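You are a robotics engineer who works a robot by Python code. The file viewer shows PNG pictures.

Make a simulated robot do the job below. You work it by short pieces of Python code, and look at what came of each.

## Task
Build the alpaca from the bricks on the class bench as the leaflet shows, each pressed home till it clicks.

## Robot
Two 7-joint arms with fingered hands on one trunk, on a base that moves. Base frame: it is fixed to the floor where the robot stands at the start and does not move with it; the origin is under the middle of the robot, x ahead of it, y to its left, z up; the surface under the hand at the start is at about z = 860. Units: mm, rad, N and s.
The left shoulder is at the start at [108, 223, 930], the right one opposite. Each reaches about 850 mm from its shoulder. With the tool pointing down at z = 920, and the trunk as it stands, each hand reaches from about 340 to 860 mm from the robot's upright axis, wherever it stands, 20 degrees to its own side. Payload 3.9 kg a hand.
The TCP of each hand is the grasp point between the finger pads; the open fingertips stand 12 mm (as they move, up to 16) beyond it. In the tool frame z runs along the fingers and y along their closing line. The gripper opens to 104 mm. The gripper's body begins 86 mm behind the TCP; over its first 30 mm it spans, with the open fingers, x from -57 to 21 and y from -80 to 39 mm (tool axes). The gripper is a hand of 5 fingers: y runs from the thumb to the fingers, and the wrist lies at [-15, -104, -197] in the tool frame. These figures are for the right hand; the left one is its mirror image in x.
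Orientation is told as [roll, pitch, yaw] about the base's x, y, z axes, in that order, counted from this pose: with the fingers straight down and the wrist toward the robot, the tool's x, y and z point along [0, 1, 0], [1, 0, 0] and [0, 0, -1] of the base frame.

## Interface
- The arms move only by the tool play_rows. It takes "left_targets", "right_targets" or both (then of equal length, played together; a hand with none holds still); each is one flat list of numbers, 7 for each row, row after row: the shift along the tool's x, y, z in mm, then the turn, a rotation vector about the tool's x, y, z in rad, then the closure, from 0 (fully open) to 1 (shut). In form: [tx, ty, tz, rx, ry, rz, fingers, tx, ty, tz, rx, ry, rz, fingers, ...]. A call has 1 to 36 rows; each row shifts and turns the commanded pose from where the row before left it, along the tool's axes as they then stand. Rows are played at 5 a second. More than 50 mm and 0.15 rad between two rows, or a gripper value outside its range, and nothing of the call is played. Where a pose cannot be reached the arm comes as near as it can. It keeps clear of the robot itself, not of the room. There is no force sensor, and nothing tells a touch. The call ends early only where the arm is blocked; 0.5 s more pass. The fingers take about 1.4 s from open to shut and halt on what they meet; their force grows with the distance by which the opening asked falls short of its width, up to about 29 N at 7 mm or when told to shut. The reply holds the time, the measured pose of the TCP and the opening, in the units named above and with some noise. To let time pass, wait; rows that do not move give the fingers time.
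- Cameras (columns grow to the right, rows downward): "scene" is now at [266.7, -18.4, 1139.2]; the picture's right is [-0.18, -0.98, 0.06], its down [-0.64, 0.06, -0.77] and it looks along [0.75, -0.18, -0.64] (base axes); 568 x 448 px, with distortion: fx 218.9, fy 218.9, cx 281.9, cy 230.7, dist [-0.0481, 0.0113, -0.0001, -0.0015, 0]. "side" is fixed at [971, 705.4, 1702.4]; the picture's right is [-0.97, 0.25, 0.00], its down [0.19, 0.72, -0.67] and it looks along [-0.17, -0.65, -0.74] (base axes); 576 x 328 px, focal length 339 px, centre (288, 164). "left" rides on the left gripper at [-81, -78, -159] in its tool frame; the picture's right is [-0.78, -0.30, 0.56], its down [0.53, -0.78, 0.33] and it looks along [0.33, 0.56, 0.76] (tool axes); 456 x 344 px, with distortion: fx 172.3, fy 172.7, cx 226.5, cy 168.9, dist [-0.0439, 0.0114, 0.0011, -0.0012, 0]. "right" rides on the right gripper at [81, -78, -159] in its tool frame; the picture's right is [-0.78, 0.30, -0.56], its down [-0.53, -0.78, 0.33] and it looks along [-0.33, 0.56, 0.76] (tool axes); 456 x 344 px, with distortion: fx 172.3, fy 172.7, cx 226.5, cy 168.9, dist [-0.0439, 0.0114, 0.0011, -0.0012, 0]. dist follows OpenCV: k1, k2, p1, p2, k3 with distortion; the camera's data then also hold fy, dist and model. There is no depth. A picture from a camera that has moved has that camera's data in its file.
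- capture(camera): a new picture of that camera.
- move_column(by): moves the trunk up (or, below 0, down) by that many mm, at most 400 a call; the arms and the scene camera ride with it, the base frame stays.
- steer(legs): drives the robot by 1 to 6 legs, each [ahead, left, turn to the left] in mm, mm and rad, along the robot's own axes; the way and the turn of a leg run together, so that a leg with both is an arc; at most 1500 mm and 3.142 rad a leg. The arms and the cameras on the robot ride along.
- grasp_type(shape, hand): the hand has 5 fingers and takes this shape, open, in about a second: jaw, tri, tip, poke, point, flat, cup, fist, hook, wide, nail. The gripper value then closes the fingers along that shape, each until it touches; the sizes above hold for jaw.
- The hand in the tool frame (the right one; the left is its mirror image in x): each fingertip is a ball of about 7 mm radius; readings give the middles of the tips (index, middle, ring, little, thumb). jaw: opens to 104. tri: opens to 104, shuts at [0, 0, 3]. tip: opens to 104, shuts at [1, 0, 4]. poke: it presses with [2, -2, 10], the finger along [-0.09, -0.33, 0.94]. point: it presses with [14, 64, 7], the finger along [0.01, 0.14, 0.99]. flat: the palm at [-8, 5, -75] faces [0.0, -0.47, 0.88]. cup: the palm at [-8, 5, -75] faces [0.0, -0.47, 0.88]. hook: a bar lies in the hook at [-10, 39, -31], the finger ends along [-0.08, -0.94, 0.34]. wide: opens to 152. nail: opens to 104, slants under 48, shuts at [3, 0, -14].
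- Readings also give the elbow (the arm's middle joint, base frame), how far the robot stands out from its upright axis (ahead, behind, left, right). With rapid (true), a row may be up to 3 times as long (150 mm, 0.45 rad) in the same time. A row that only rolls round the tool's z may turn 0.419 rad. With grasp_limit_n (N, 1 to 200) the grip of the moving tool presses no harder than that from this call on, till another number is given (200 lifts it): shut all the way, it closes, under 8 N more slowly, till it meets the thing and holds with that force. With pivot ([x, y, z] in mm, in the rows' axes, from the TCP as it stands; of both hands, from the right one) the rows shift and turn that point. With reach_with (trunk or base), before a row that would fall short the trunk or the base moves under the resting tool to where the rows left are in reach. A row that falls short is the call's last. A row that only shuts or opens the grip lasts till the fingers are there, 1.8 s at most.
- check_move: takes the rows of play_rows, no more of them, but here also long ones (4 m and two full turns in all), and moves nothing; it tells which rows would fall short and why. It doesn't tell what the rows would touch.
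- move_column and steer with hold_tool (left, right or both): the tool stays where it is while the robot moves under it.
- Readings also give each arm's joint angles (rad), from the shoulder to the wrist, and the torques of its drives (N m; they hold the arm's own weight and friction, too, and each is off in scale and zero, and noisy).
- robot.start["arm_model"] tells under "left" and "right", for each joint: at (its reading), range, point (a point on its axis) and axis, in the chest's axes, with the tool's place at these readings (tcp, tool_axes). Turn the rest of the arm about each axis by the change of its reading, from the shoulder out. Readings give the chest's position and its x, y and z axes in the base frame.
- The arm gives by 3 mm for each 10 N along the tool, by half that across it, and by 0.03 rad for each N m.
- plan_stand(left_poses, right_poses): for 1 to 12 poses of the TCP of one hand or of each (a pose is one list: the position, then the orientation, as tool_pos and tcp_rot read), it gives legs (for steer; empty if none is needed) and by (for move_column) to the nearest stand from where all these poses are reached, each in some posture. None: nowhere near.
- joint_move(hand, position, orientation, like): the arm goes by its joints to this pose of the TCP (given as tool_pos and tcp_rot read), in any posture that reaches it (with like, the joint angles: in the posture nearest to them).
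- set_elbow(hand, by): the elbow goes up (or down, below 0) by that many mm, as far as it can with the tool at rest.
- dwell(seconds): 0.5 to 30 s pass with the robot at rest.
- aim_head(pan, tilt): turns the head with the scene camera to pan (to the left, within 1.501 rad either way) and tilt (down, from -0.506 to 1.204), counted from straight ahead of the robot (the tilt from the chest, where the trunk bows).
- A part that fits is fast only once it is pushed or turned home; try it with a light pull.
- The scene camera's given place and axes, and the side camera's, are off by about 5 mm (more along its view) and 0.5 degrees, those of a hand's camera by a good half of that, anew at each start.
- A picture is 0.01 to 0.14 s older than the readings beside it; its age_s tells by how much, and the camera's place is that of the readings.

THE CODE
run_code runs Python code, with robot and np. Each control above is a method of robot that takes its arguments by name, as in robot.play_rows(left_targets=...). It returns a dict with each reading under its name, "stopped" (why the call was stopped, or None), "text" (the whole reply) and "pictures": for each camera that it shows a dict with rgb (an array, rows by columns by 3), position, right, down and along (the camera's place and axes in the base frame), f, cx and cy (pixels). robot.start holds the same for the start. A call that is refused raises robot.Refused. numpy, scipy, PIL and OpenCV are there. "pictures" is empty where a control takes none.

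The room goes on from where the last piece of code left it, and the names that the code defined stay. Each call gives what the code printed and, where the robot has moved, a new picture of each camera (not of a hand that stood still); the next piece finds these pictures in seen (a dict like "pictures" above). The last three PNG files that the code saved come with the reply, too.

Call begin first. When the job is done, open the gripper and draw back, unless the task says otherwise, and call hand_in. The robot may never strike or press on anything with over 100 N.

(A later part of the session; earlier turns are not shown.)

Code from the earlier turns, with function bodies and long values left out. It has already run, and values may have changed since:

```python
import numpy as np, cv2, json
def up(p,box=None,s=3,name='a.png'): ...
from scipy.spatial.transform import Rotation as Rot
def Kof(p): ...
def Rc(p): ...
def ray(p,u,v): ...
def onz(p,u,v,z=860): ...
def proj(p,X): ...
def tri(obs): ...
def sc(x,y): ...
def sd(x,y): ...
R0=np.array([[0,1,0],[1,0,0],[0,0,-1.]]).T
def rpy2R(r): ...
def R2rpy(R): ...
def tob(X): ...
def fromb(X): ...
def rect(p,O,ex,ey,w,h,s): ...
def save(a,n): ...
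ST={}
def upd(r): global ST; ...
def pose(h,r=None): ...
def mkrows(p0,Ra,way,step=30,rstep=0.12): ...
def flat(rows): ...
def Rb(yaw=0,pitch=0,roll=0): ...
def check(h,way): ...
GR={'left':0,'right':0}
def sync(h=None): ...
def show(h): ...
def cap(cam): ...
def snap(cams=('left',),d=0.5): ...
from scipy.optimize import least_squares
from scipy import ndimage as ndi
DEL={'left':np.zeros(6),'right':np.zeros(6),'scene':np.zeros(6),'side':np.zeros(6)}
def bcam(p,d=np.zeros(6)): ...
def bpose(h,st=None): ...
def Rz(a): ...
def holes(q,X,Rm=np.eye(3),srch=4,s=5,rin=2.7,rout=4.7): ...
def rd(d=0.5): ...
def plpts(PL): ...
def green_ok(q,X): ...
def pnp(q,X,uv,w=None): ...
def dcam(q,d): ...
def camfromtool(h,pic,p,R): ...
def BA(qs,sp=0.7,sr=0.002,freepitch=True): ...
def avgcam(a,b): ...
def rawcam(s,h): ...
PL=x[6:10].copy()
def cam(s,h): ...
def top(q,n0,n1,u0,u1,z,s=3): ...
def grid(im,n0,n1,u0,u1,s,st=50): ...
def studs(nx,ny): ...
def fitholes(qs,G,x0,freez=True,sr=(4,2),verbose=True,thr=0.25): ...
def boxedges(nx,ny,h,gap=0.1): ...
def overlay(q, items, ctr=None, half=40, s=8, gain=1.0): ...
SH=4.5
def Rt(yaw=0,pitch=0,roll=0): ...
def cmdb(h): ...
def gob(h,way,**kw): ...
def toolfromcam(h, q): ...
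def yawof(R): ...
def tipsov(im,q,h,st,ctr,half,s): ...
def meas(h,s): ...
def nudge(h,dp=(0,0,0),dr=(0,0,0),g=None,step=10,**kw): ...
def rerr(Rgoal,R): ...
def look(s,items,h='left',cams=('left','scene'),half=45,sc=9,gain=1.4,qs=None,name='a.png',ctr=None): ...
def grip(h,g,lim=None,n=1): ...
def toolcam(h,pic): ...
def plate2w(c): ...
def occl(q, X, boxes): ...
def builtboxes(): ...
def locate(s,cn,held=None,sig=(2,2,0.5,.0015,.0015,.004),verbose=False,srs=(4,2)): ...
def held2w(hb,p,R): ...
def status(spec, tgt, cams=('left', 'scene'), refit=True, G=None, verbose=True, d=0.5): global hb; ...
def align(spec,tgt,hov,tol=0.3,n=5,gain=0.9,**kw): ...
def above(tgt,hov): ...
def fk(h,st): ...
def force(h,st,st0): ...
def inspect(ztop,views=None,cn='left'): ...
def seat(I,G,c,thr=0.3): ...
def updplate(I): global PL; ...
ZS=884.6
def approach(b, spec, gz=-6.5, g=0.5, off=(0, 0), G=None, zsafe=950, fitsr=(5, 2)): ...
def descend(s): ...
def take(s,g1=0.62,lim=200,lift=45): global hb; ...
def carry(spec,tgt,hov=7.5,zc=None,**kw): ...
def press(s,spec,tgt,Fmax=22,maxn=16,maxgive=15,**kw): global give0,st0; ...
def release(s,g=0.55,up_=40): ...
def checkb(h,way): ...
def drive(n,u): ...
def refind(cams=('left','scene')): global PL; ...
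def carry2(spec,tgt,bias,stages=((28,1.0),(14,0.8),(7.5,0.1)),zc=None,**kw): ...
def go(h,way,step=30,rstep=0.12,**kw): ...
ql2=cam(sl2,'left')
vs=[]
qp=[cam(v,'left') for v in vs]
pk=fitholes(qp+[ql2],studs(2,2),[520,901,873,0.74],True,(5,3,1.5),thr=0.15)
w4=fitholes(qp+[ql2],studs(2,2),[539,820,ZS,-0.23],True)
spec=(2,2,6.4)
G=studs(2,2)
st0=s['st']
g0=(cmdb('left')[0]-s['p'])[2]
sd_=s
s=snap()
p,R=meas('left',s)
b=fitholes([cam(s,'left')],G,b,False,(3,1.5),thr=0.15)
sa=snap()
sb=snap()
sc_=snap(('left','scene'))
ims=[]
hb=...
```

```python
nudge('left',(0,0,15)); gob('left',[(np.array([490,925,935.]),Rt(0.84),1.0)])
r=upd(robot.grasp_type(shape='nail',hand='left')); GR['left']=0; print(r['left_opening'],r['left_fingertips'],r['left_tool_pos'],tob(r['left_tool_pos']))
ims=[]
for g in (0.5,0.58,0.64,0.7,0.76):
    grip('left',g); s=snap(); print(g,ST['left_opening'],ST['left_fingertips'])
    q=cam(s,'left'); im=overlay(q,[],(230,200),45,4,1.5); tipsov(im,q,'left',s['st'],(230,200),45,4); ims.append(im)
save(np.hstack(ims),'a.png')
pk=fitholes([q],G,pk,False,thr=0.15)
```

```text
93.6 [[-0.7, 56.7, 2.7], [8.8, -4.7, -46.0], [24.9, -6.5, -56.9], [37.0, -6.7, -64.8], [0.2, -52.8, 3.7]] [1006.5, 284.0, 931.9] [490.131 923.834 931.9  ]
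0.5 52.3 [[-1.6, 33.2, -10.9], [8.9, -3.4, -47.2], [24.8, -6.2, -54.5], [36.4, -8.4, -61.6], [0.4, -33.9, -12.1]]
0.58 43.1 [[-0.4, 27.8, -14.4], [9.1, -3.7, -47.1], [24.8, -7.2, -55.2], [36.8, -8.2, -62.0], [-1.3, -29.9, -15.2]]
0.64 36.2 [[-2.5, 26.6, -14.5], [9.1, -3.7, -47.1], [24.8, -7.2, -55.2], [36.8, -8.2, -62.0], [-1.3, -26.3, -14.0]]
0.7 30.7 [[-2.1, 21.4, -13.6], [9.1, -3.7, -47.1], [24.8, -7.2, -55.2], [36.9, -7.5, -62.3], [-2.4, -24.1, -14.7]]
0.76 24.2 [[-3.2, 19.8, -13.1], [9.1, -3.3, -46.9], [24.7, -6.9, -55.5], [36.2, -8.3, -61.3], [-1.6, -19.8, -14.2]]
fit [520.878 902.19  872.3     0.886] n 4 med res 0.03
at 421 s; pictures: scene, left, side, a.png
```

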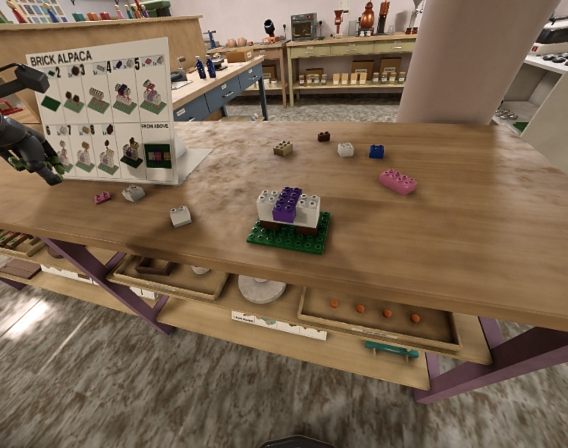

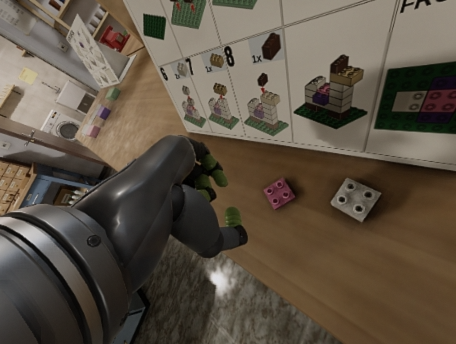

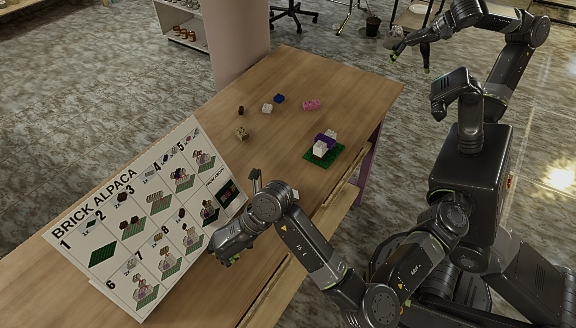

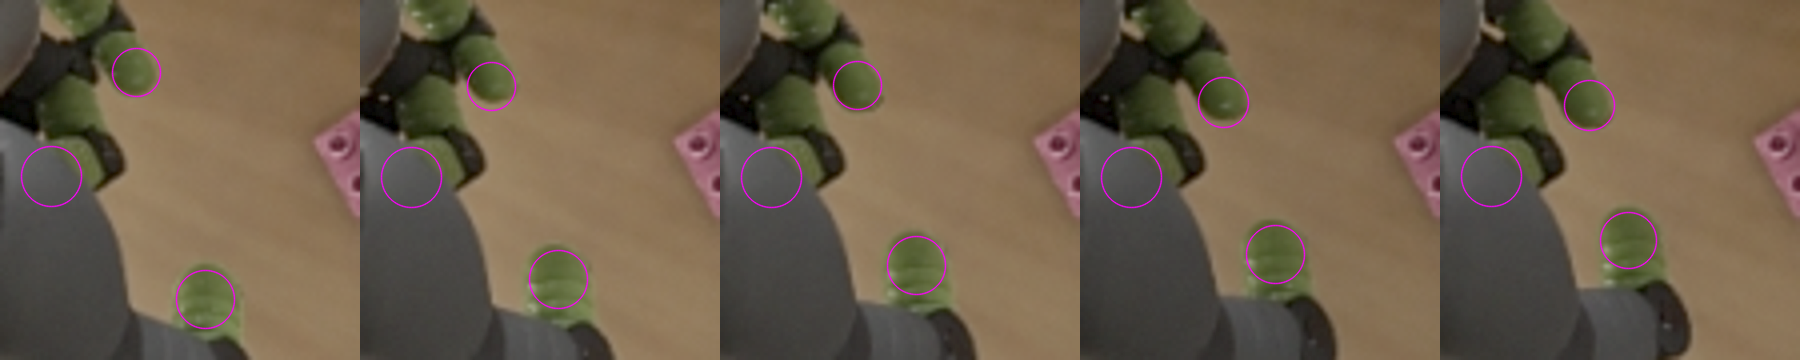

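```python
way=[(np.array([470,800,1000.]),Rt(0.3),0.58),(np.array([440,600,1030.]),Rt(-0.6),0.58)]
print(checkb('left',way).split('\n')[0])
gob('left',way); ims=[]
for g in (0.58,0.7):
    grip('left',g); s=snap(('left','scene')); p,R=meas('left',s); q=cam(s,'scene')
    im=rect(q,p+R@np.array([0,-60,-70.]),R[:,1],R[:,2],120,90,7).copy()
    for t in np.array(ST['left_fingertips'])[[0,4]]: cv2.circle(im,(int((t[1]+60)*7),int((t[2]+70)*7)),49,(255,0,255),1)
    cv2.drawMarker(im,(420,490),(0,255,255)); ims.append((255*(im/255.)**.7).astype(np.uint8))
save(np.hstack(ims),'a.png'); print(p,(q['position']-p)@R)
```

```text
every row is in reach
[ 442.078  597.798 1026.879] [-313.92   -45.276 -107.376]
at 427 s; pictures: scene, left, side, a.png
```

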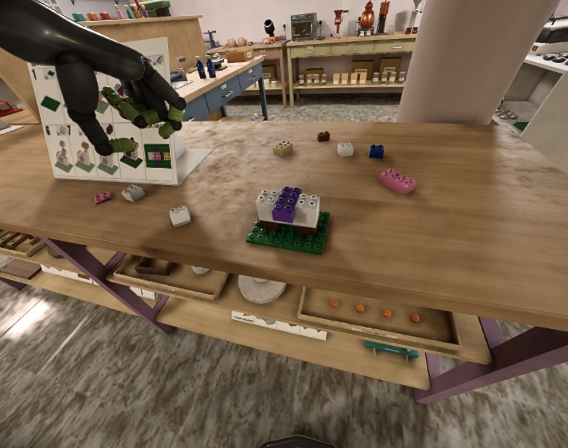

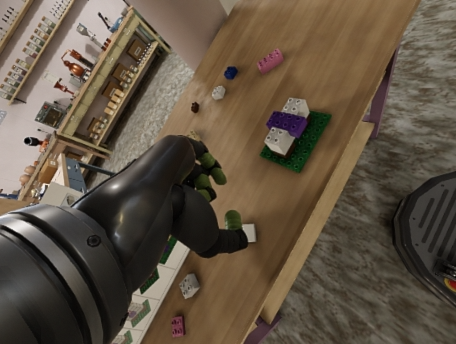

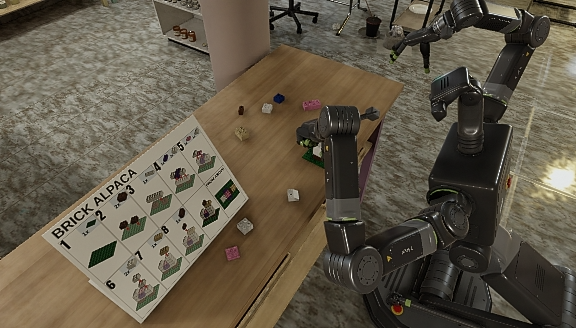

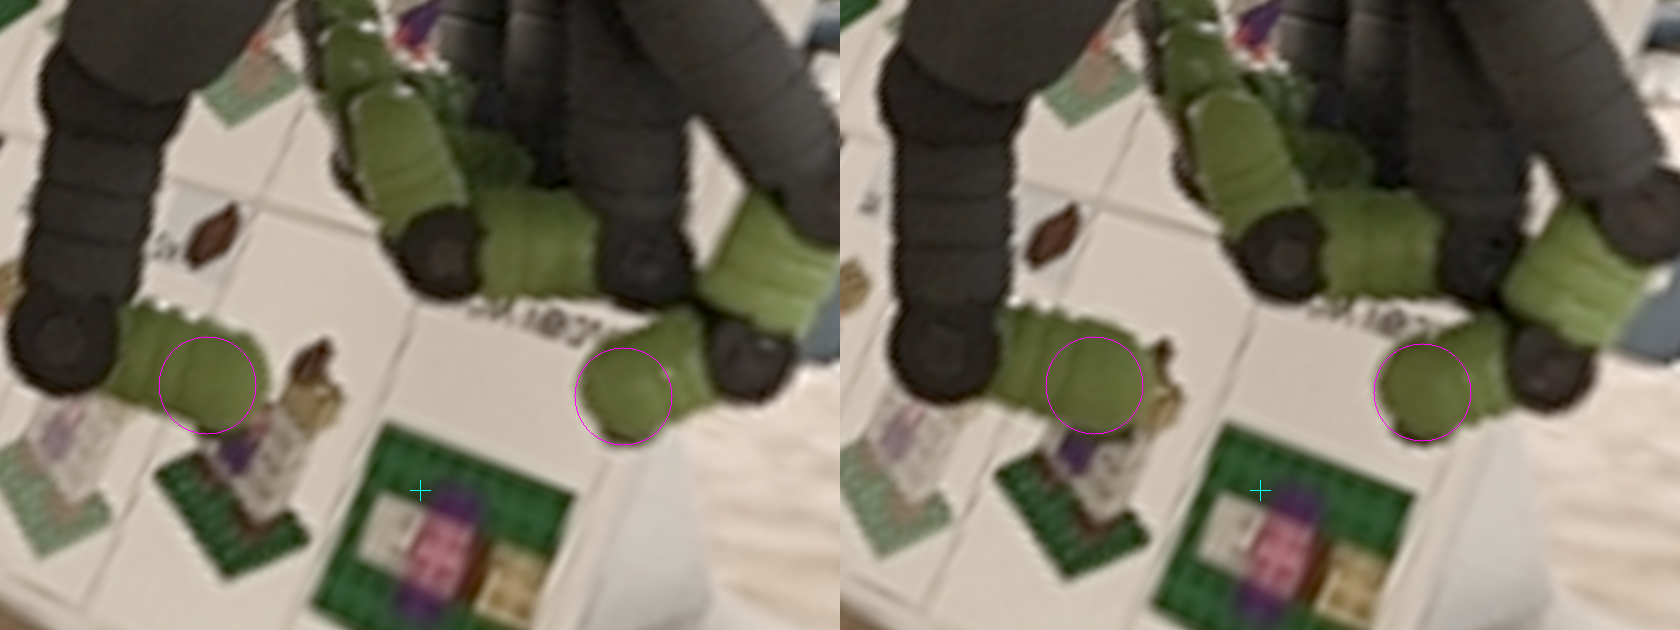

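```python
gob('left',[(np.array([470,800,1000.]),Rt(0.3),0.58),(np.array([490,890,930.]),Rt(0.8),0.58)])
s=approach(pk,spec,gz=-13,g=0.58,off=(1,1.5),zsafe=920); s=descend(s)
st0=s['st']; g0=(cmdb('left')[0]-s['p'])[2]; sd_=s
for i in range(9):
    nudge('left',(0,0,-1.0)); s=snap(); p,R=meas('left',s); F=force('left',s['st'],st0); b=fitholes([cam(s,'left')],G,sd_['b'],False,(3,1.5),False,thr=0.15)
    print(((p-b[:3])@Rz(b[3])).round(1),'give',round(g0-(cmdb('left')[0]-p)[2],1),F.round(1),ST['left_fingertips'][0],ST['left_fingertips'][4])
    if F[2]>2.5: break
s=snap(('left','scene')); look(s,[(*spec,b[:3],Rz(b[3]))])
```

```text
fit [521.263 902.356 872.3     0.888] n 4 med res 0.01
fit [521.693 902.127 872.3     0.887] n 4 med res 0.05
over [-0.1 -0.8 23.8] [ 0.004 -0.     0.894]
at [ 1.7 -0.9  1.4] [-0.002 -0.006 -0.006]
at [-0.2 -0.8  1.2] [-0.002 -0.007 -0.015]
at [-0.3  0.6 -0.5] [-0.001 -0.005 -0.004]
[  0.6   2.5 -14.6] give -0.1 [ 0.2  0.2 -0.3] [-0.4, 29.2, -14.3] [-1.5, -28.8, -14.2]
[  0.8   2.8 -16.1] give -0.6 [ 0.1  0.3 -0.2] [-0.4, 29.2, -14.3] [-1.5, -28.8, -14.2]
[  1.    2.6 -18.2] give -1.7 [ 0.4  0.1 -0.9] [-0.4, 29.2, -14.3] [-1.5, -28.8, -14.2]
[  0.8   2.2 -19.2] give -1.7 [0.7 0.9 1.4] [-0.4, 29.2, -14.3] [-1.5, -30.0, -14.5]
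[  0.2   2.9 -19. ] give -0.5 [1.1 0.3 2.8] [-0.4, 29.2, -14.3] [-1.5, -30.0, -14.5]
at 444 s; pictures: scene, left, side, a.png
```

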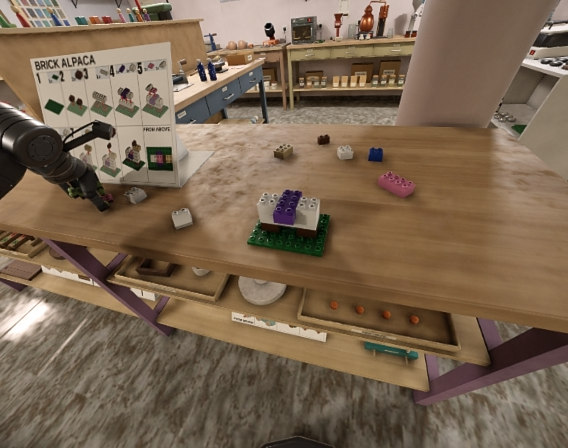

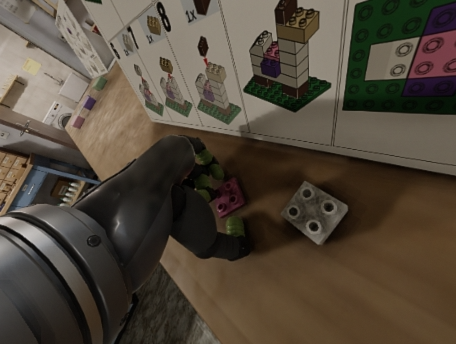

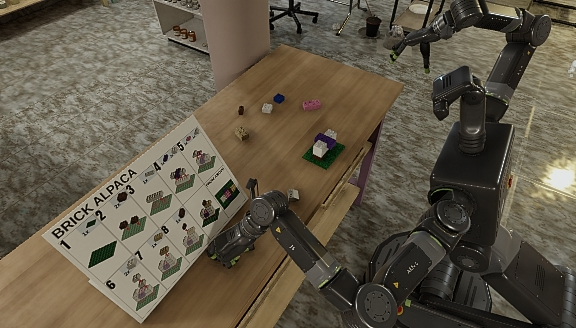

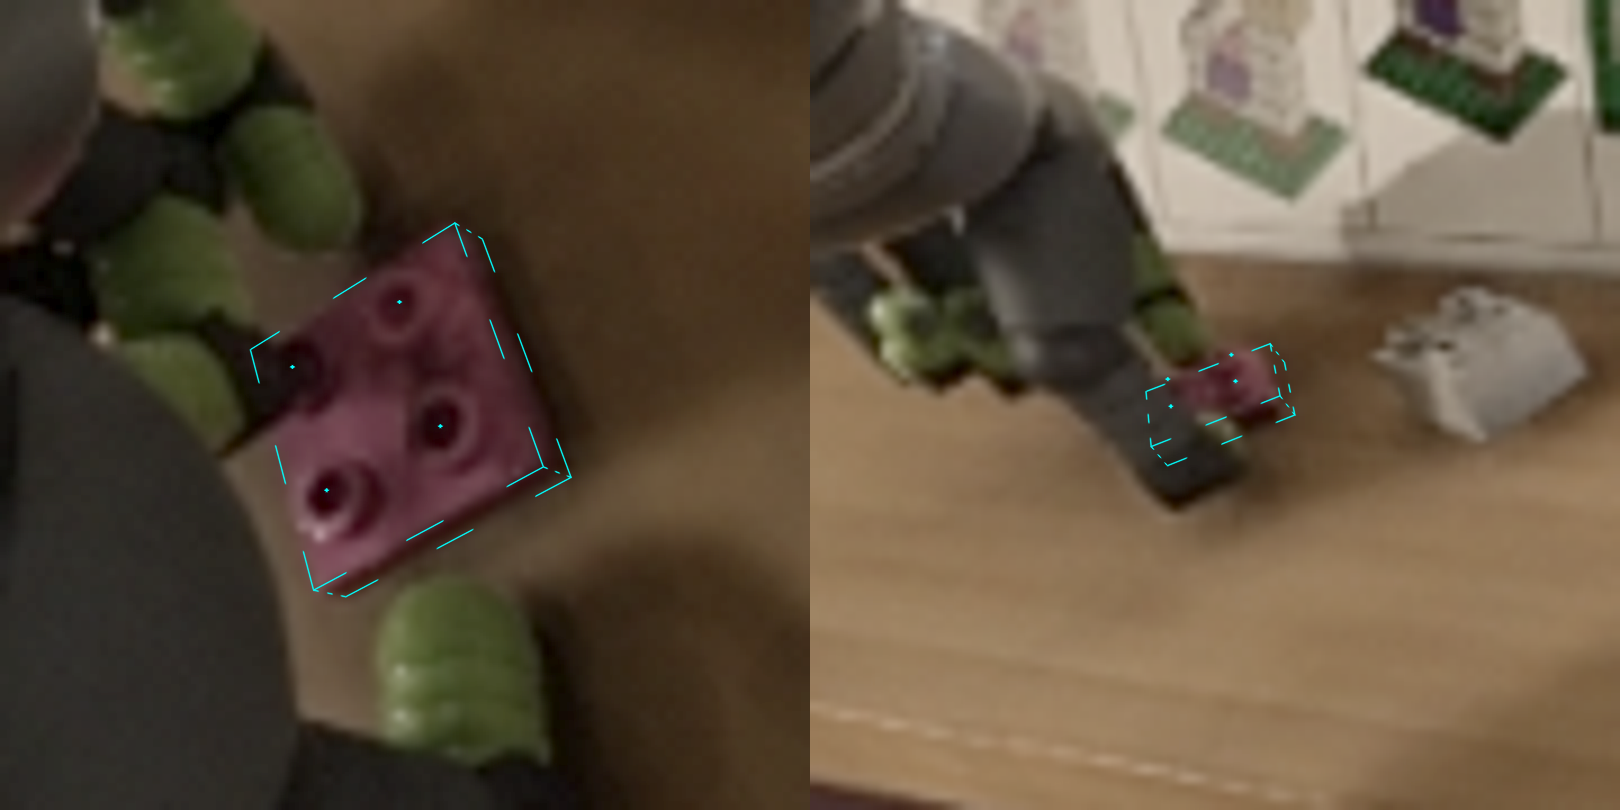

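```python
p,R=meas('left',s); hb=np.r_[(b[:3]-p)@(R@R0.T),b[3]-yawof(R)[2]]; print(hb)
grip('left',1.0,5); sa=snap(); print(ST['left_opening'],ST['left_fingertips'],force('left',sa['st'],st0))
nudge('left',(0,0,16),step=8); sb=snap(); sc_=snap(('left','scene'),2.0); ims=[]
for ss in (sa,sb,sc_):
    qt=toolcam('left',ss['left']); hb=fitholes([qt],G,hb,False,thr=0.15); ims.append(overlay(qt,[(*spec,hb[:3],Rz(hb[3]))],None,30,9,1.5))
print(ST['left_opening'],ST['left_fingertips']); save(np.hstack(ims),'b.png')
```

```text
[ 0.157 -2.8   18.802 -0.03 ]
28.6 [[-1.4, 18.1, -13.8], [9.5, -4.2, -48.0], [24.1, -6.7, -56.5], [35.8, -8.0, -62.9], [-1.9, -24.0, -15.7]] [-0.015  0.358  1.079]
fit [-1.543 -2.556 18.802 -0.019] n 4 med res 0.1
fit [-1.419 -4.634 18.802 -0.012] n 4 med res 0.07
fit [-1.419 -4.597 18.802 -0.012] n 4 med res 0.07
26.6 [[-2.6, 20.2, -13.8], [9.1, -3.4, -57.2], [24.9, -6.3, -63.8], [36.3, -6.5, -69.1], [-1.9, -21.8, -14.8]]
at 448 s; pictures: scene, left, side, b.png
```

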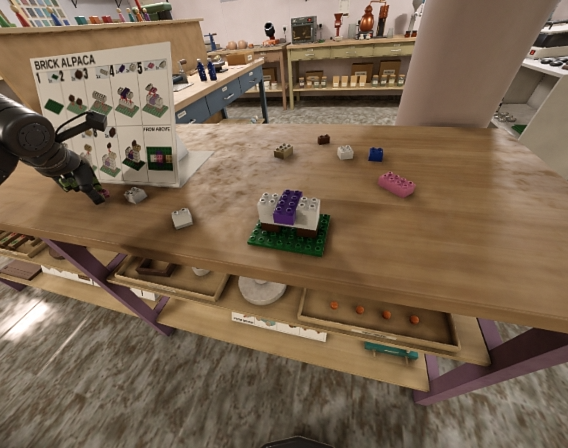

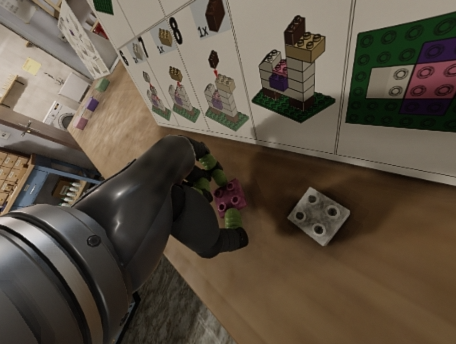

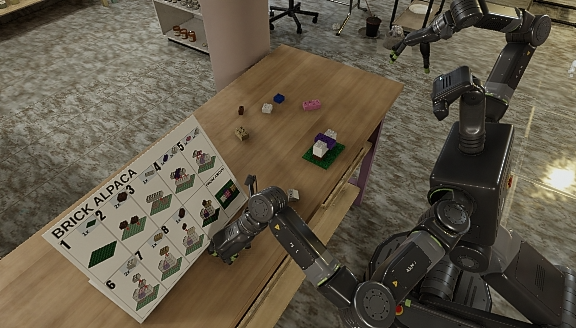

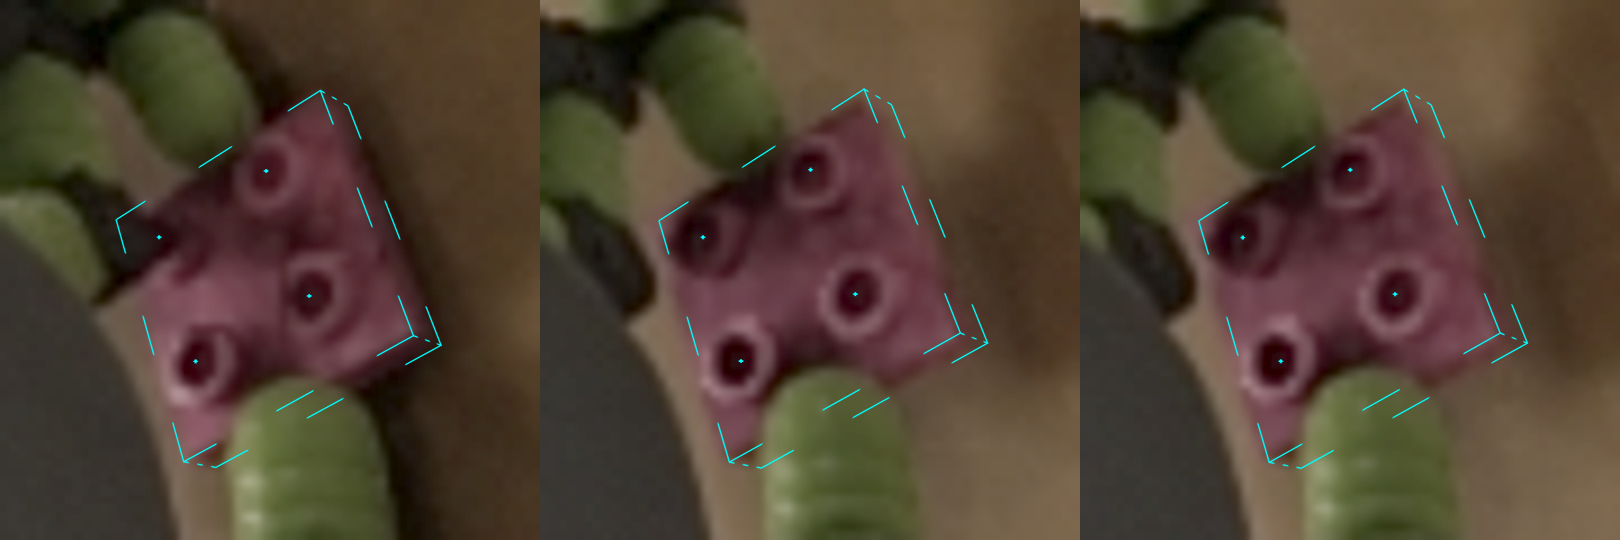

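```python
def pinkness(rgb):
    f=np.asarray(rgb).astype(float)+6; return np.log(f[...,2]/f[...,1])+0.5*np.log(f[...,0]/f[...,1])
def fit6(qs,spec,pos,R,G=None,feat=None,sigr=0.3,sigp=5,edges=True,shrink=0.25,its=(4,2,1.5),thr=0.15,ew=0.3,verbose=True):
    nx,ny,h=spec; G=studs(nx,ny) if G is None else G; pos0,R00=pos.copy(),R.copy(); piv=np.array([0,0,-SH-h/2]); x=np.zeros(6)
    def T(x):
        Rn=Rot.from_rotvec(x[3:]).as_matrix()@R00; return pos0+R00@piv+x[:3]-Rn@piv,Rn
    for sr in its:
        pos,R=T(x); ob=[]
        for q in qs:
            H=holes(q,G@R.T+pos,R,srch=sr); g=H[:,2]>thr; E=[]
            if edges:
                fm=feat(q['rgb']); cl=(q['position']-pos)@R; a,b=nx*8-shrink,ny*8-shrink
                faces=lambda m:[(cl[2]>-SH) if m[2]>-1e-6 else None,(cl[2]<-SH-h) if m[2]<-h+1e-6 else None]+[cl[k]*np.sign(m[k])>e if abs(abs(m[k])-e)<.01 else None for k,e in((0,a),(1,b))]
                for e in boxedges(nx,ny,h,shrink):
                    fv=[v for v in faces(e.mean(0)) if v is not None]
                    if sum(fv)!=1: continue
                    Ln_=np.linalg.norm(e[1]-e[0]); ts=np.arange(2.5,Ln_-2,2.0)/Ln_
                    for t in ts:
                        X=e[0]+t*(e[1]-e[0])-[0,0,SH]; u0,u1,uc=proj(q,np.array([X,X+(e[1]-e[0])/Ln_,piv])@R.T+pos); tg_=(u1-u0)/np.linalg.norm(u1-u0); nn=np.array([-tg_[1],tg_[0]]); nn*=np.sign(nn@(u0-uc))
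                        d=np.arange(-sr-1,sr+1.01,.25); pr=ndi.map_coordinates(fm,[u0[1]+d*nn[1],u0[0]+d*nn[0]],order=3); gr=-ndi.gaussian_filter1d(pr,2,order=1,mode='nearest')*4
                        k=gr[2:-2].argmax()+2
                        if gr[k]>0.07 and 2<k<len(d)-3: E.append((X,u0+d[k]*nn,nn))
            ob.append((q,G[g],H[g,:2],E))
        def f(x):
            pos,R=T(x); r=[]
            for q,g,uv,E in ob:
                if len(g): r.append((proj(q,g@R.T+pos)-uv).ravel()/0.12)
                if E: r.append(((proj(q,np.array([e[0] for e in E])@R.T+pos)-np.array([e[1] for e in E]))*np.array([e[2] for e in E])).sum(1)/(ew*1.7))
            r=np.concatenate(r); r=np.sign(r)*np.sqrt(4*np.log1p(r*r/4))
            return np.r_[r,x[:3]/sigp,x[3:]/sigr]
        rr=least_squares(f,x,x_scale=[1,1,1,.05,.05,.05]); x=rr.x
    pos,R=T(x); sd=np.sqrt(np.diag(np.linalg.inv(rr.jac.T@rr.jac)))
    if verbose: print('pos',pos.round(2),'rot',Rot.from_matrix(R).as_rotvec().round(3),'sd',sd.round(3),'cost',round(rr.cost,1),[(len(o[1]),len(o[3])) for o in ob])
    return pos,R
ims=[]
for ss,r0 in ((sa,0),(sb,0.2),(sc_,0.2)):
    qt=toolcam('left',ss['left']); ps,Rp=fit6([qt],spec,hb[:3].copy(),Rot.from_rotvec([r0,0,0]).as_matrix(),feat=pinkness,sigp=2); ims.append(overlay(qt,[(*spec,ps,Rp)],None,30,9,1.5))
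save(np.hstack(ims),'a.png')
```

```text
pos [-2.04 -3.12 19.59] rot [ 0.044 -0.007 -0.003] sd [0.372 0.353 0.642 0.015 0.014 0.007] cost 53.7 [(4, 51)]
pos [ 1.18 -2.76 15.22] rot [0.113 0.106 0.042] sd [0.412 0.376 0.729 0.016 0.016 0.012] cost 62.2 [(4, 53)]
pos [ 1.02 -2.74 15.38] rot [0.066 0.116 0.026] sd [0.409 0.375 0.723 0.016 0.015 0.012] cost 55.7 [(4, 51)]
at 448 s; pictures: a.png
```

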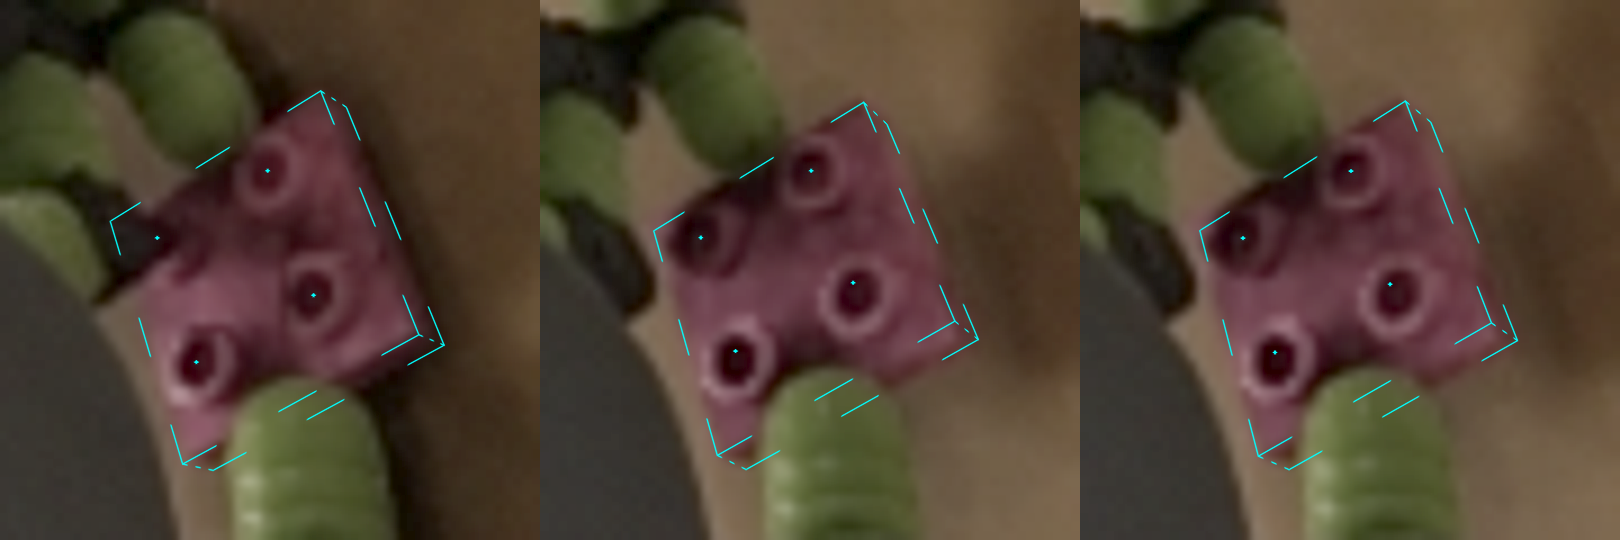

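```python
way=[(np.array([510,895,905.]),Rt(0.88),1.0,8),(np.array([500,740,915.]),Rt(0.3),1.0,15),(np.array([520,600,930.]),Rt(-0.05),1.0,15),(np.array([500,570,1030.]),Rt(-0.05),1.0,15)]
print(checkb('left',[w[:3] for w in way]).split('\n')[0])
gob('left',way,rstep=0.06); s=snap(('left','scene')); p,R=meas('left',s); print(ST['left_opening'],ST['left_fingertips'])
hb=fitholes([toolcam('left',s['left'])],G,hb,False,thr=0.15)
pos,Rw=held2w(hb,p,R); look(s,[(*spec,pos,Rw)],half=30,sc=13,gain=1.3)
```

```text
every row is in reach
26.5 [[-2.6, 20.2, -13.8], [9.1, -3.4, -57.2], [24.9, -6.3, -63.8], [36.3, -6.5, -69.1], [-1.9, -21.8, -14.8]]
fit [-1.45  -4.878 18.802 -0.022] n 4 med res 0.24
at 456 s; pictures: scene, left, side, a.png
```

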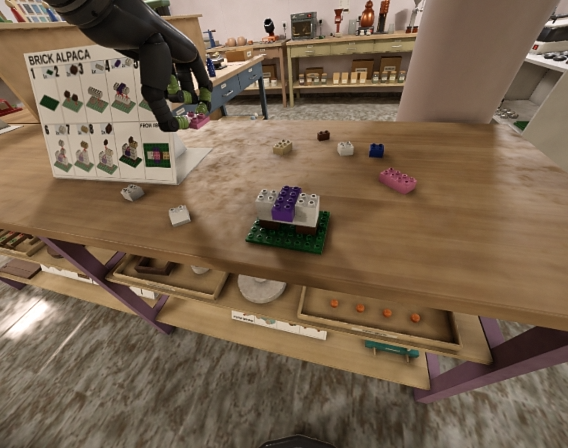

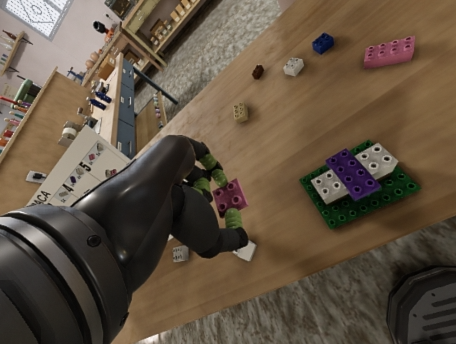

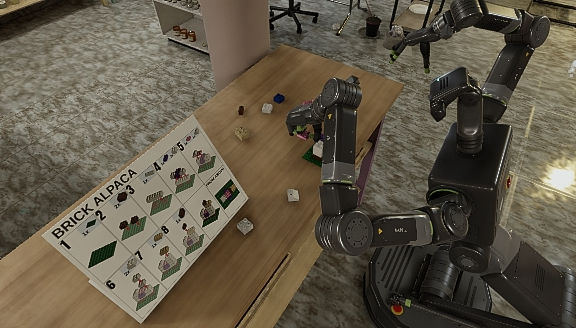

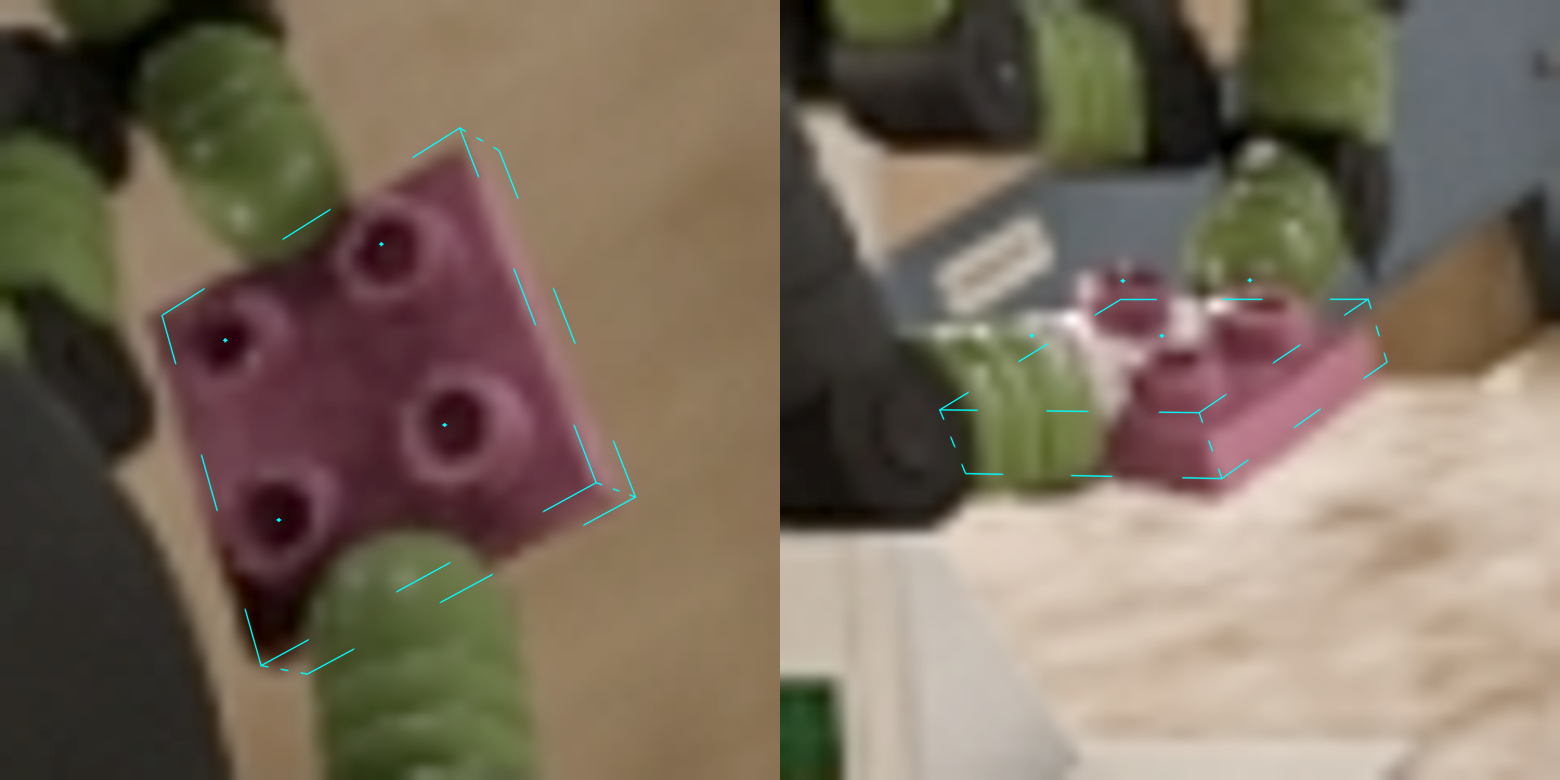

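```python
def uncrop(q,ctr3,half,sc,x,y):
    c_=proj(q,ctr3)[0]; return np.array([int(c_[0]-half)+(x+.5)/sc-.5,int(c_[1]-half)+(y+.5)/sc-.5])
qL,qS=cam(s,'left'),cam(s,'scene'); c3=pos-[0,0,10]; a=15.7
ptsL=[((8,-8,0),(385,250)),((8,8,0),(228,343)),((-8,-8,0),(455,425)),((-8,8,0),(280,515)),((a,-a,-4.5),(462,148)),((a,a,-4.5),(152,315)),((-a,-a,-4.5),(603,498)),((-a,a,-4.5),(258,665)),((-a,-a,-10.9),(630,503))]
ptsS=[((-a,-a,-4.5),(1205,440)),((-a,-a,-10.9),(1222,500)),((a,-a,-4.5),(1368,325)),((a,-a,-10.9),(1382,378)),((8,8,0),(1122,277)),((8,-8,0),(1258,302)),((-8,-8,0),(1178,355))]
def f(x):
    Rn=Rot.from_rotvec(x[3:6]).as_matrix()@Rw; o=pos+x[:3]
    r=[proj(qL,Rn@np.array(X,float)+o)[0]-uncrop(qL,c3,30,13,*uv) for X,uv in ptsL]+[proj(qS,Rn@np.array(X,float)+o)[0]+x[6:8]-uncrop(qS,c3,30,13,uv[0]-780,uv[1]) for X,uv in ptsS]
    return np.r_[np.ravel(r)/0.35,x[6:8]/0.5]
rr=least_squares(f,np.zeros(8)); print(rr.x,np.sqrt(np.diag(np.linalg.inv(rr.jac.T@rr.jac))),rr.cost)
Rn=Rot.from_rotvec(rr.x[3:6]).as_matrix()@Rw; o=pos+rr.x[:3]; Rv_=R@R0.T
HP=(o-p)@Rv_; HR=Rv_.T@Rn; print(HP,Rot.from_matrix(HR).as_rotvec())
look(s,[(*spec,o,Rn)],half=30,sc=13,gain=1.3)
```

```text
[ 0.308  0.41  -1.52   0.109 -0.021  0.007  0.144 -0.412] [0.345 0.322 0.627 0.015 0.011 0.008 0.175 0.404] 9.953004497905477
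[-1.161 -4.456 17.282] [ 0.11  -0.015 -0.015]
at 456 s; pictures: a.png
```

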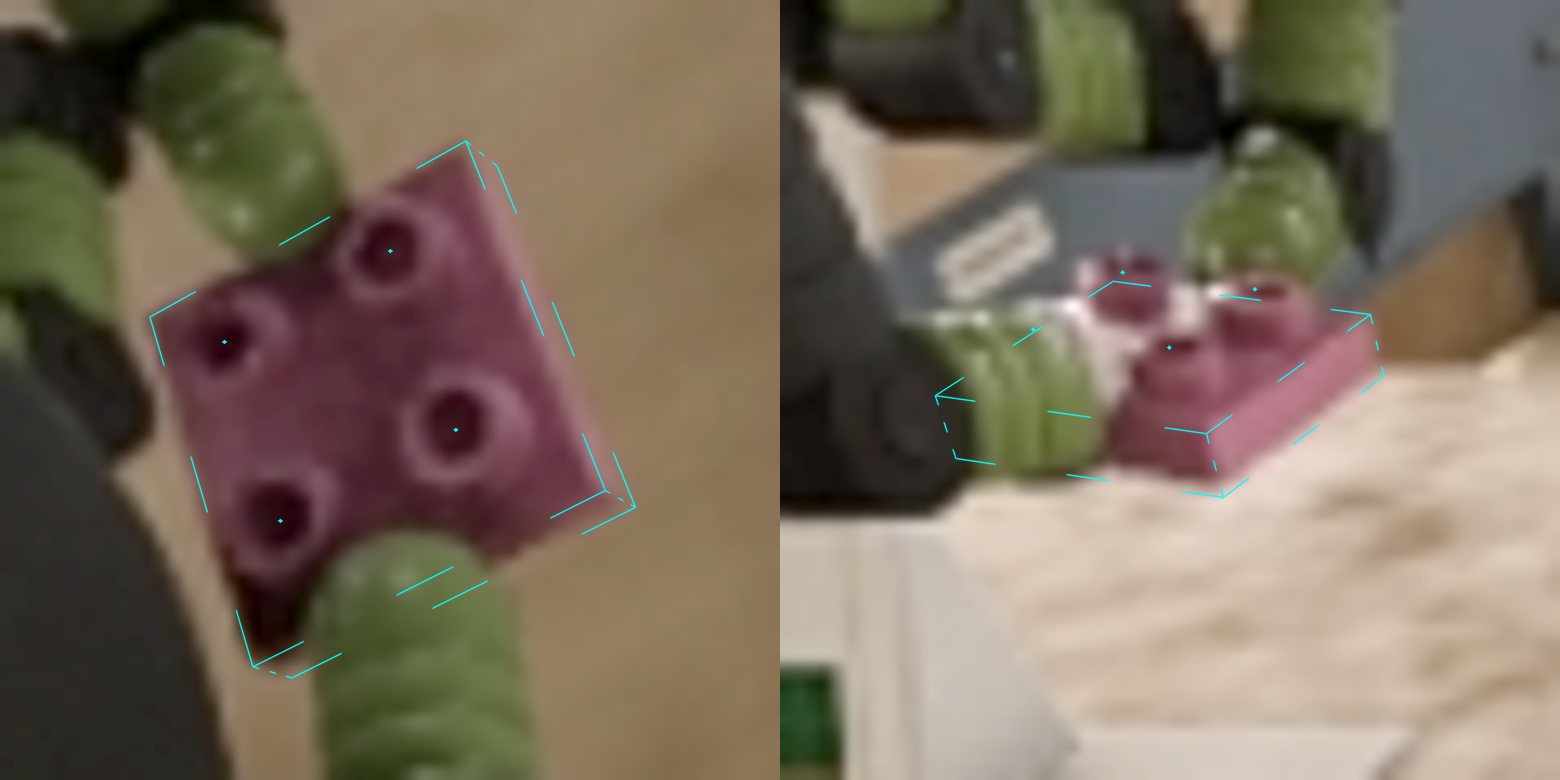

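```python
TILT=Rot.from_rotvec([0.11,-0.015,0]).as_matrix()
def toolcam(h,pic): return dcam(camfromtool(h,pic,np.zeros(3),TILT.T@R0),DEL[h])
def held2w(hb,p,R):
    Rw=R@R0.T@TILT; return p+Rw@hb[:3],Rw@Rz(hb[3])
def above(tgt,hov):
    Rw=Rz(PL[3]-hb[3]); return plate2w(tgt)+[0,0,hov]-Rw@hb[:3],Rw@TILT.T@R0
hb=np.r_[TILT.T@HP,-0.015]; hb=fitholes([toolcam('left',s['left'])],G,hb,False,thr=0.15)
tgt=(0.6,0.1,64.0)
pa,Ra=above(tgt,40); way=[(np.r_[520,520,975],Ra,1.0),(pa,Ra,1.0)]
print(checkb('left',way).split('\n')[0])
gob('left',way,step=14,rstep=0.05)
s=carry(spec,tgt,hov=8)
```

```text
fit [-0.541 -2.461 17.682 -0.009] n 4 med res 0.13
every row is in reach
err [ 1.75 -1.73 21.2 ] rot [-0.004  0.    -0.008] | n 15 e [ 0.4 -0.1 -0.2] | dh [-0.17 -0.17  0.   -0.  ] | cmd-meas [-1.8  1.7  3.8]
err [-1.11 -0.66 14.23] rot [ 0.006  0.004 -0.007] | n 14 e [ 0.3 -0.3 -0.1] | dh [ 0.07 -0.03  0.   -0.01] | cmd-meas [-0.4  1.9  4.3]
err [ 0.03  0.8  14.84] rot [-0.003  0.002  0.007] | n 15 e [ 0.6  1.5 -0.3] | dh [-0.08  0.01  0.    0.  ] | cmd-meas [-0.6  1.3  3.5]
err [ 0.01  0.78 14.91] rot [-0.003  0.002  0.007] | n 13 e [ 0.6  1.5 -0.3] | dh [-0.01 -0.01  0.    0.  ] | cmd-meas [-0.6  1.3  3.4]
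err [0.53 0.75 8.3 ] rot [-0.    -0.006 -0.008] | n 15 e [-0.5 -0.5 -0.1] | dh [ 0.08 -0.04  0.   -0.01] | cmd-meas [-1.3  0.5  3.8]
err [-0.29 -0.75  7.84] rot [-0.001  0.004  0.009] | n 13 e [-0.   0.1 -0.2] | dh [-0.15  0.01 -0.    0.01] | cmd-meas [-0.9  1.4  4. ]
err [-0.5  -0.35  8.09] rot [-0.    -0.003 -0.009] | n 13 e [ 0.2  0.1 -0.3] | dh [ 0.09  0.02  0.   -0.01] | cmd-meas [-0.4  1.6  3.9]
err [0.24 0.26 8.84] rot [0.    0.006 0.003] | n 13 e [-0.3  0.3 -0.1] | dh [-0.08 -0.05 -0.    0.  ] | cmd-meas [-0.6  1.3  3.1]
at 468 s; pictures: scene, left, side, a.png
```

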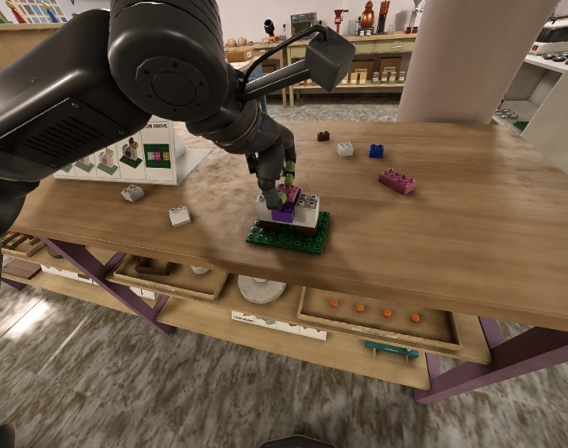

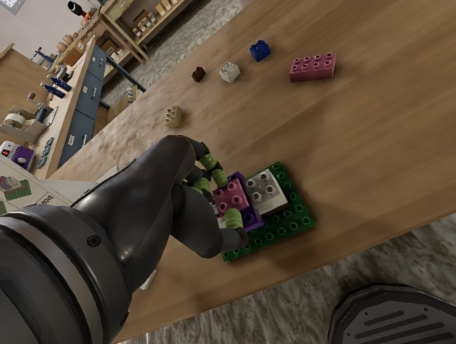

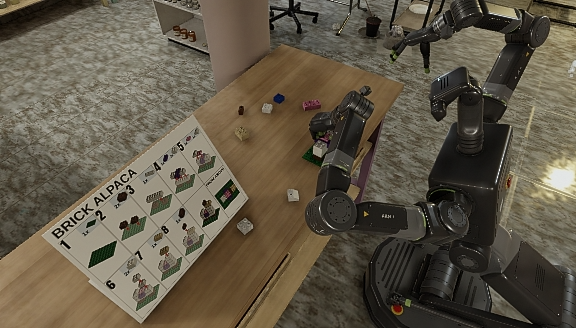

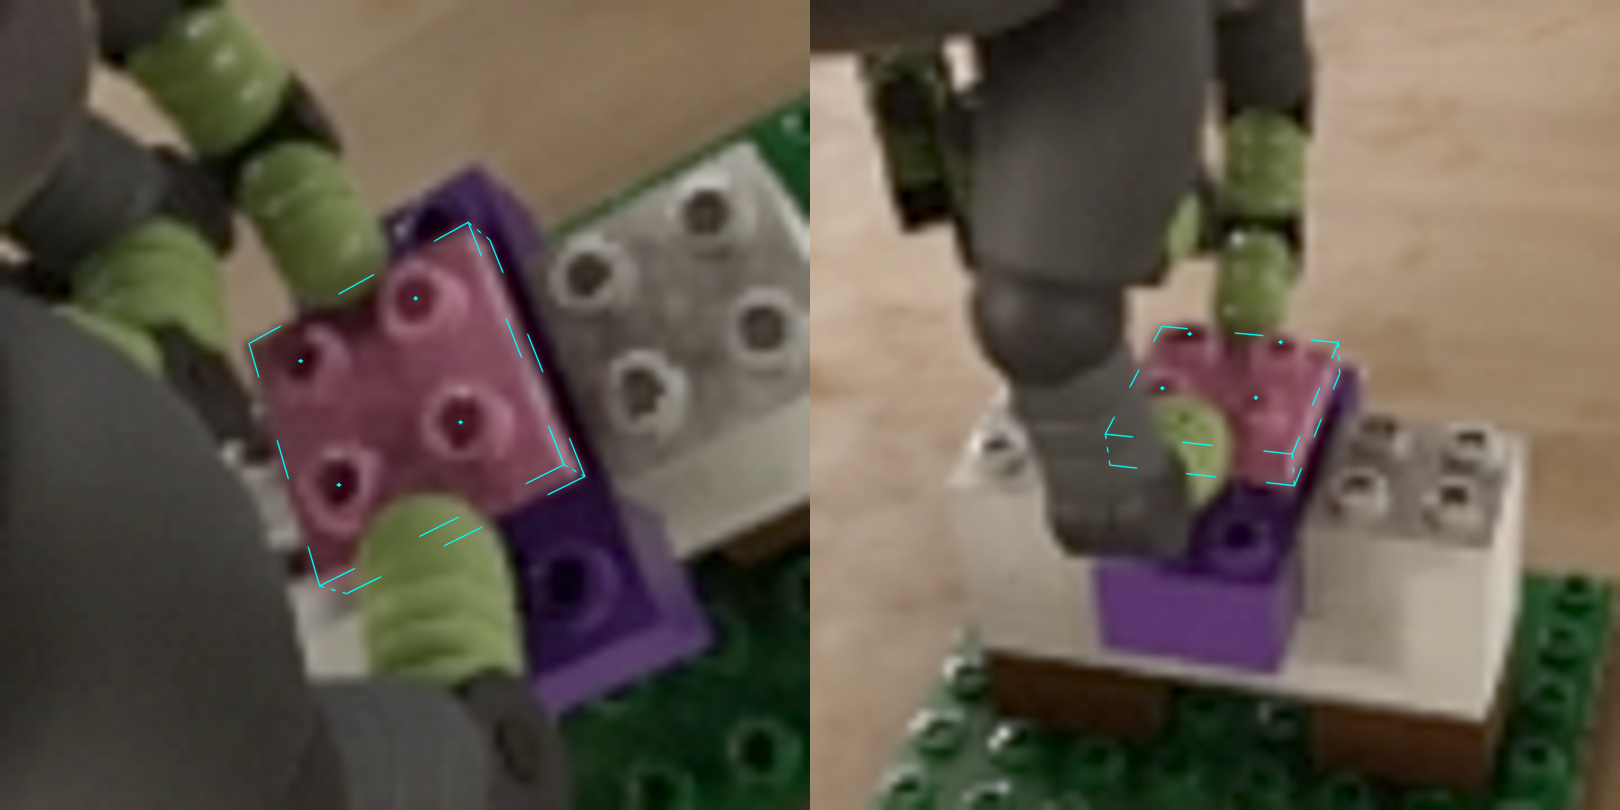

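```python
def refoff(s,c):
    x=fitholes([s['qs']['left']],studs(2,2),np.r_[plate2w(c),PL[3]],False,(3,1.5),False); return ((x[:3]-plate2w(c))@Rz(PL[3]))[:2].round(2)
print('ref',refoff(s,(0,-32,57.6)))
tgt=(0.45,0.05,64.0)
st0=s['st']; give0=(cmdb('left')[0]-s['p'])[2]
for i in range(12):
    e=s['err']; F=force('left',s['st'],st0); corr=-0.6*(Rz(PL[3])@np.r_[e[:2],0]) if F[2]<2.5 else np.zeros(3)
    nudge('left',corr+[0,0,-1.0]); s=status(spec,tgt,verbose=False); F=force('left',s['st'],st0); give=give0-(cmdb('left')[0]-s['p'])[2]
    print('err',s['err'].round(2),'rot',s['re'].round(3),'F',F.round(1),'give %.1f'%give,'hb',hb.round(2),'ref',refoff(s,(0,-32,57.6)))
    if F[2]>5 or give>4: break
look(s,[(*spec,plate2w(tgt)+[0,0,3.8],Rz(PL[3]))],qs=s['qs'],half=35,sc=11)
```

```text
ref [ 0.53 -0.09]
err [1.31 1.18 7.5 ] rot [-0.002  0.008 -0.001] F [-0.5 -0.5  0.3] give -0.3 hb [-0.72 -2.7  17.68 -0.02] ref [0.63 0.03]
err [1.19 1.22 7.58] rot [-0.002  0.008  0.003] F [ 0.  -0.3  0. ] give 0.7 hb [-0.8  -2.69 17.68 -0.02] ref [ 0.6 -0. ]
err [-0.32 -0.35  6.45] rot [-0.001  0.006 -0.007] F [-0.4 -0.4  0.6] give 0.6 hb [-0.69 -2.55 17.68 -0.03] ref [ 0.61 -0.12]
err [0.01 0.97 4.88] rot [-0.002  0.007 -0.031] F [-0.3 -0.3  0.3] give 0.0 hb [-0.22 -1.68 17.68 -0.05] ref [ 0.59 -0.11]
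err [-0.08  0.33  4.94] rot [-0.002  0.006 -0.007] F [0.1 0.  1.2] give 1.1 hb [-0.2  -1.88 17.68 -0.03] ref [ 0.77 -0.05]
err [ 0.23 -0.23  4.19] rot [-0.001  0.006 -0.01 ] F [-0.   0.6  2. ] give 1.4 hb [-0.27 -1.87 17.68 -0.03] ref [ 0.73 -0.08]
err [0.25 0.02 3.52] rot [-0.001  0.005 -0.002] F [-1.3 -0.5  3.8] give 1.7 hb [-0.31 -1.81 17.68 -0.02] ref [ 0.73 -0.09]
err [0.24 0.29 2.97] rot [-0.003  0.003 -0.002] F [-2.3 -0.5  5.9] give 2.1 hb [-0.21 -1.82 17.68 -0.02] ref [0.6  0.08]
at 476 s; pictures: scene, left, side, a.png
```

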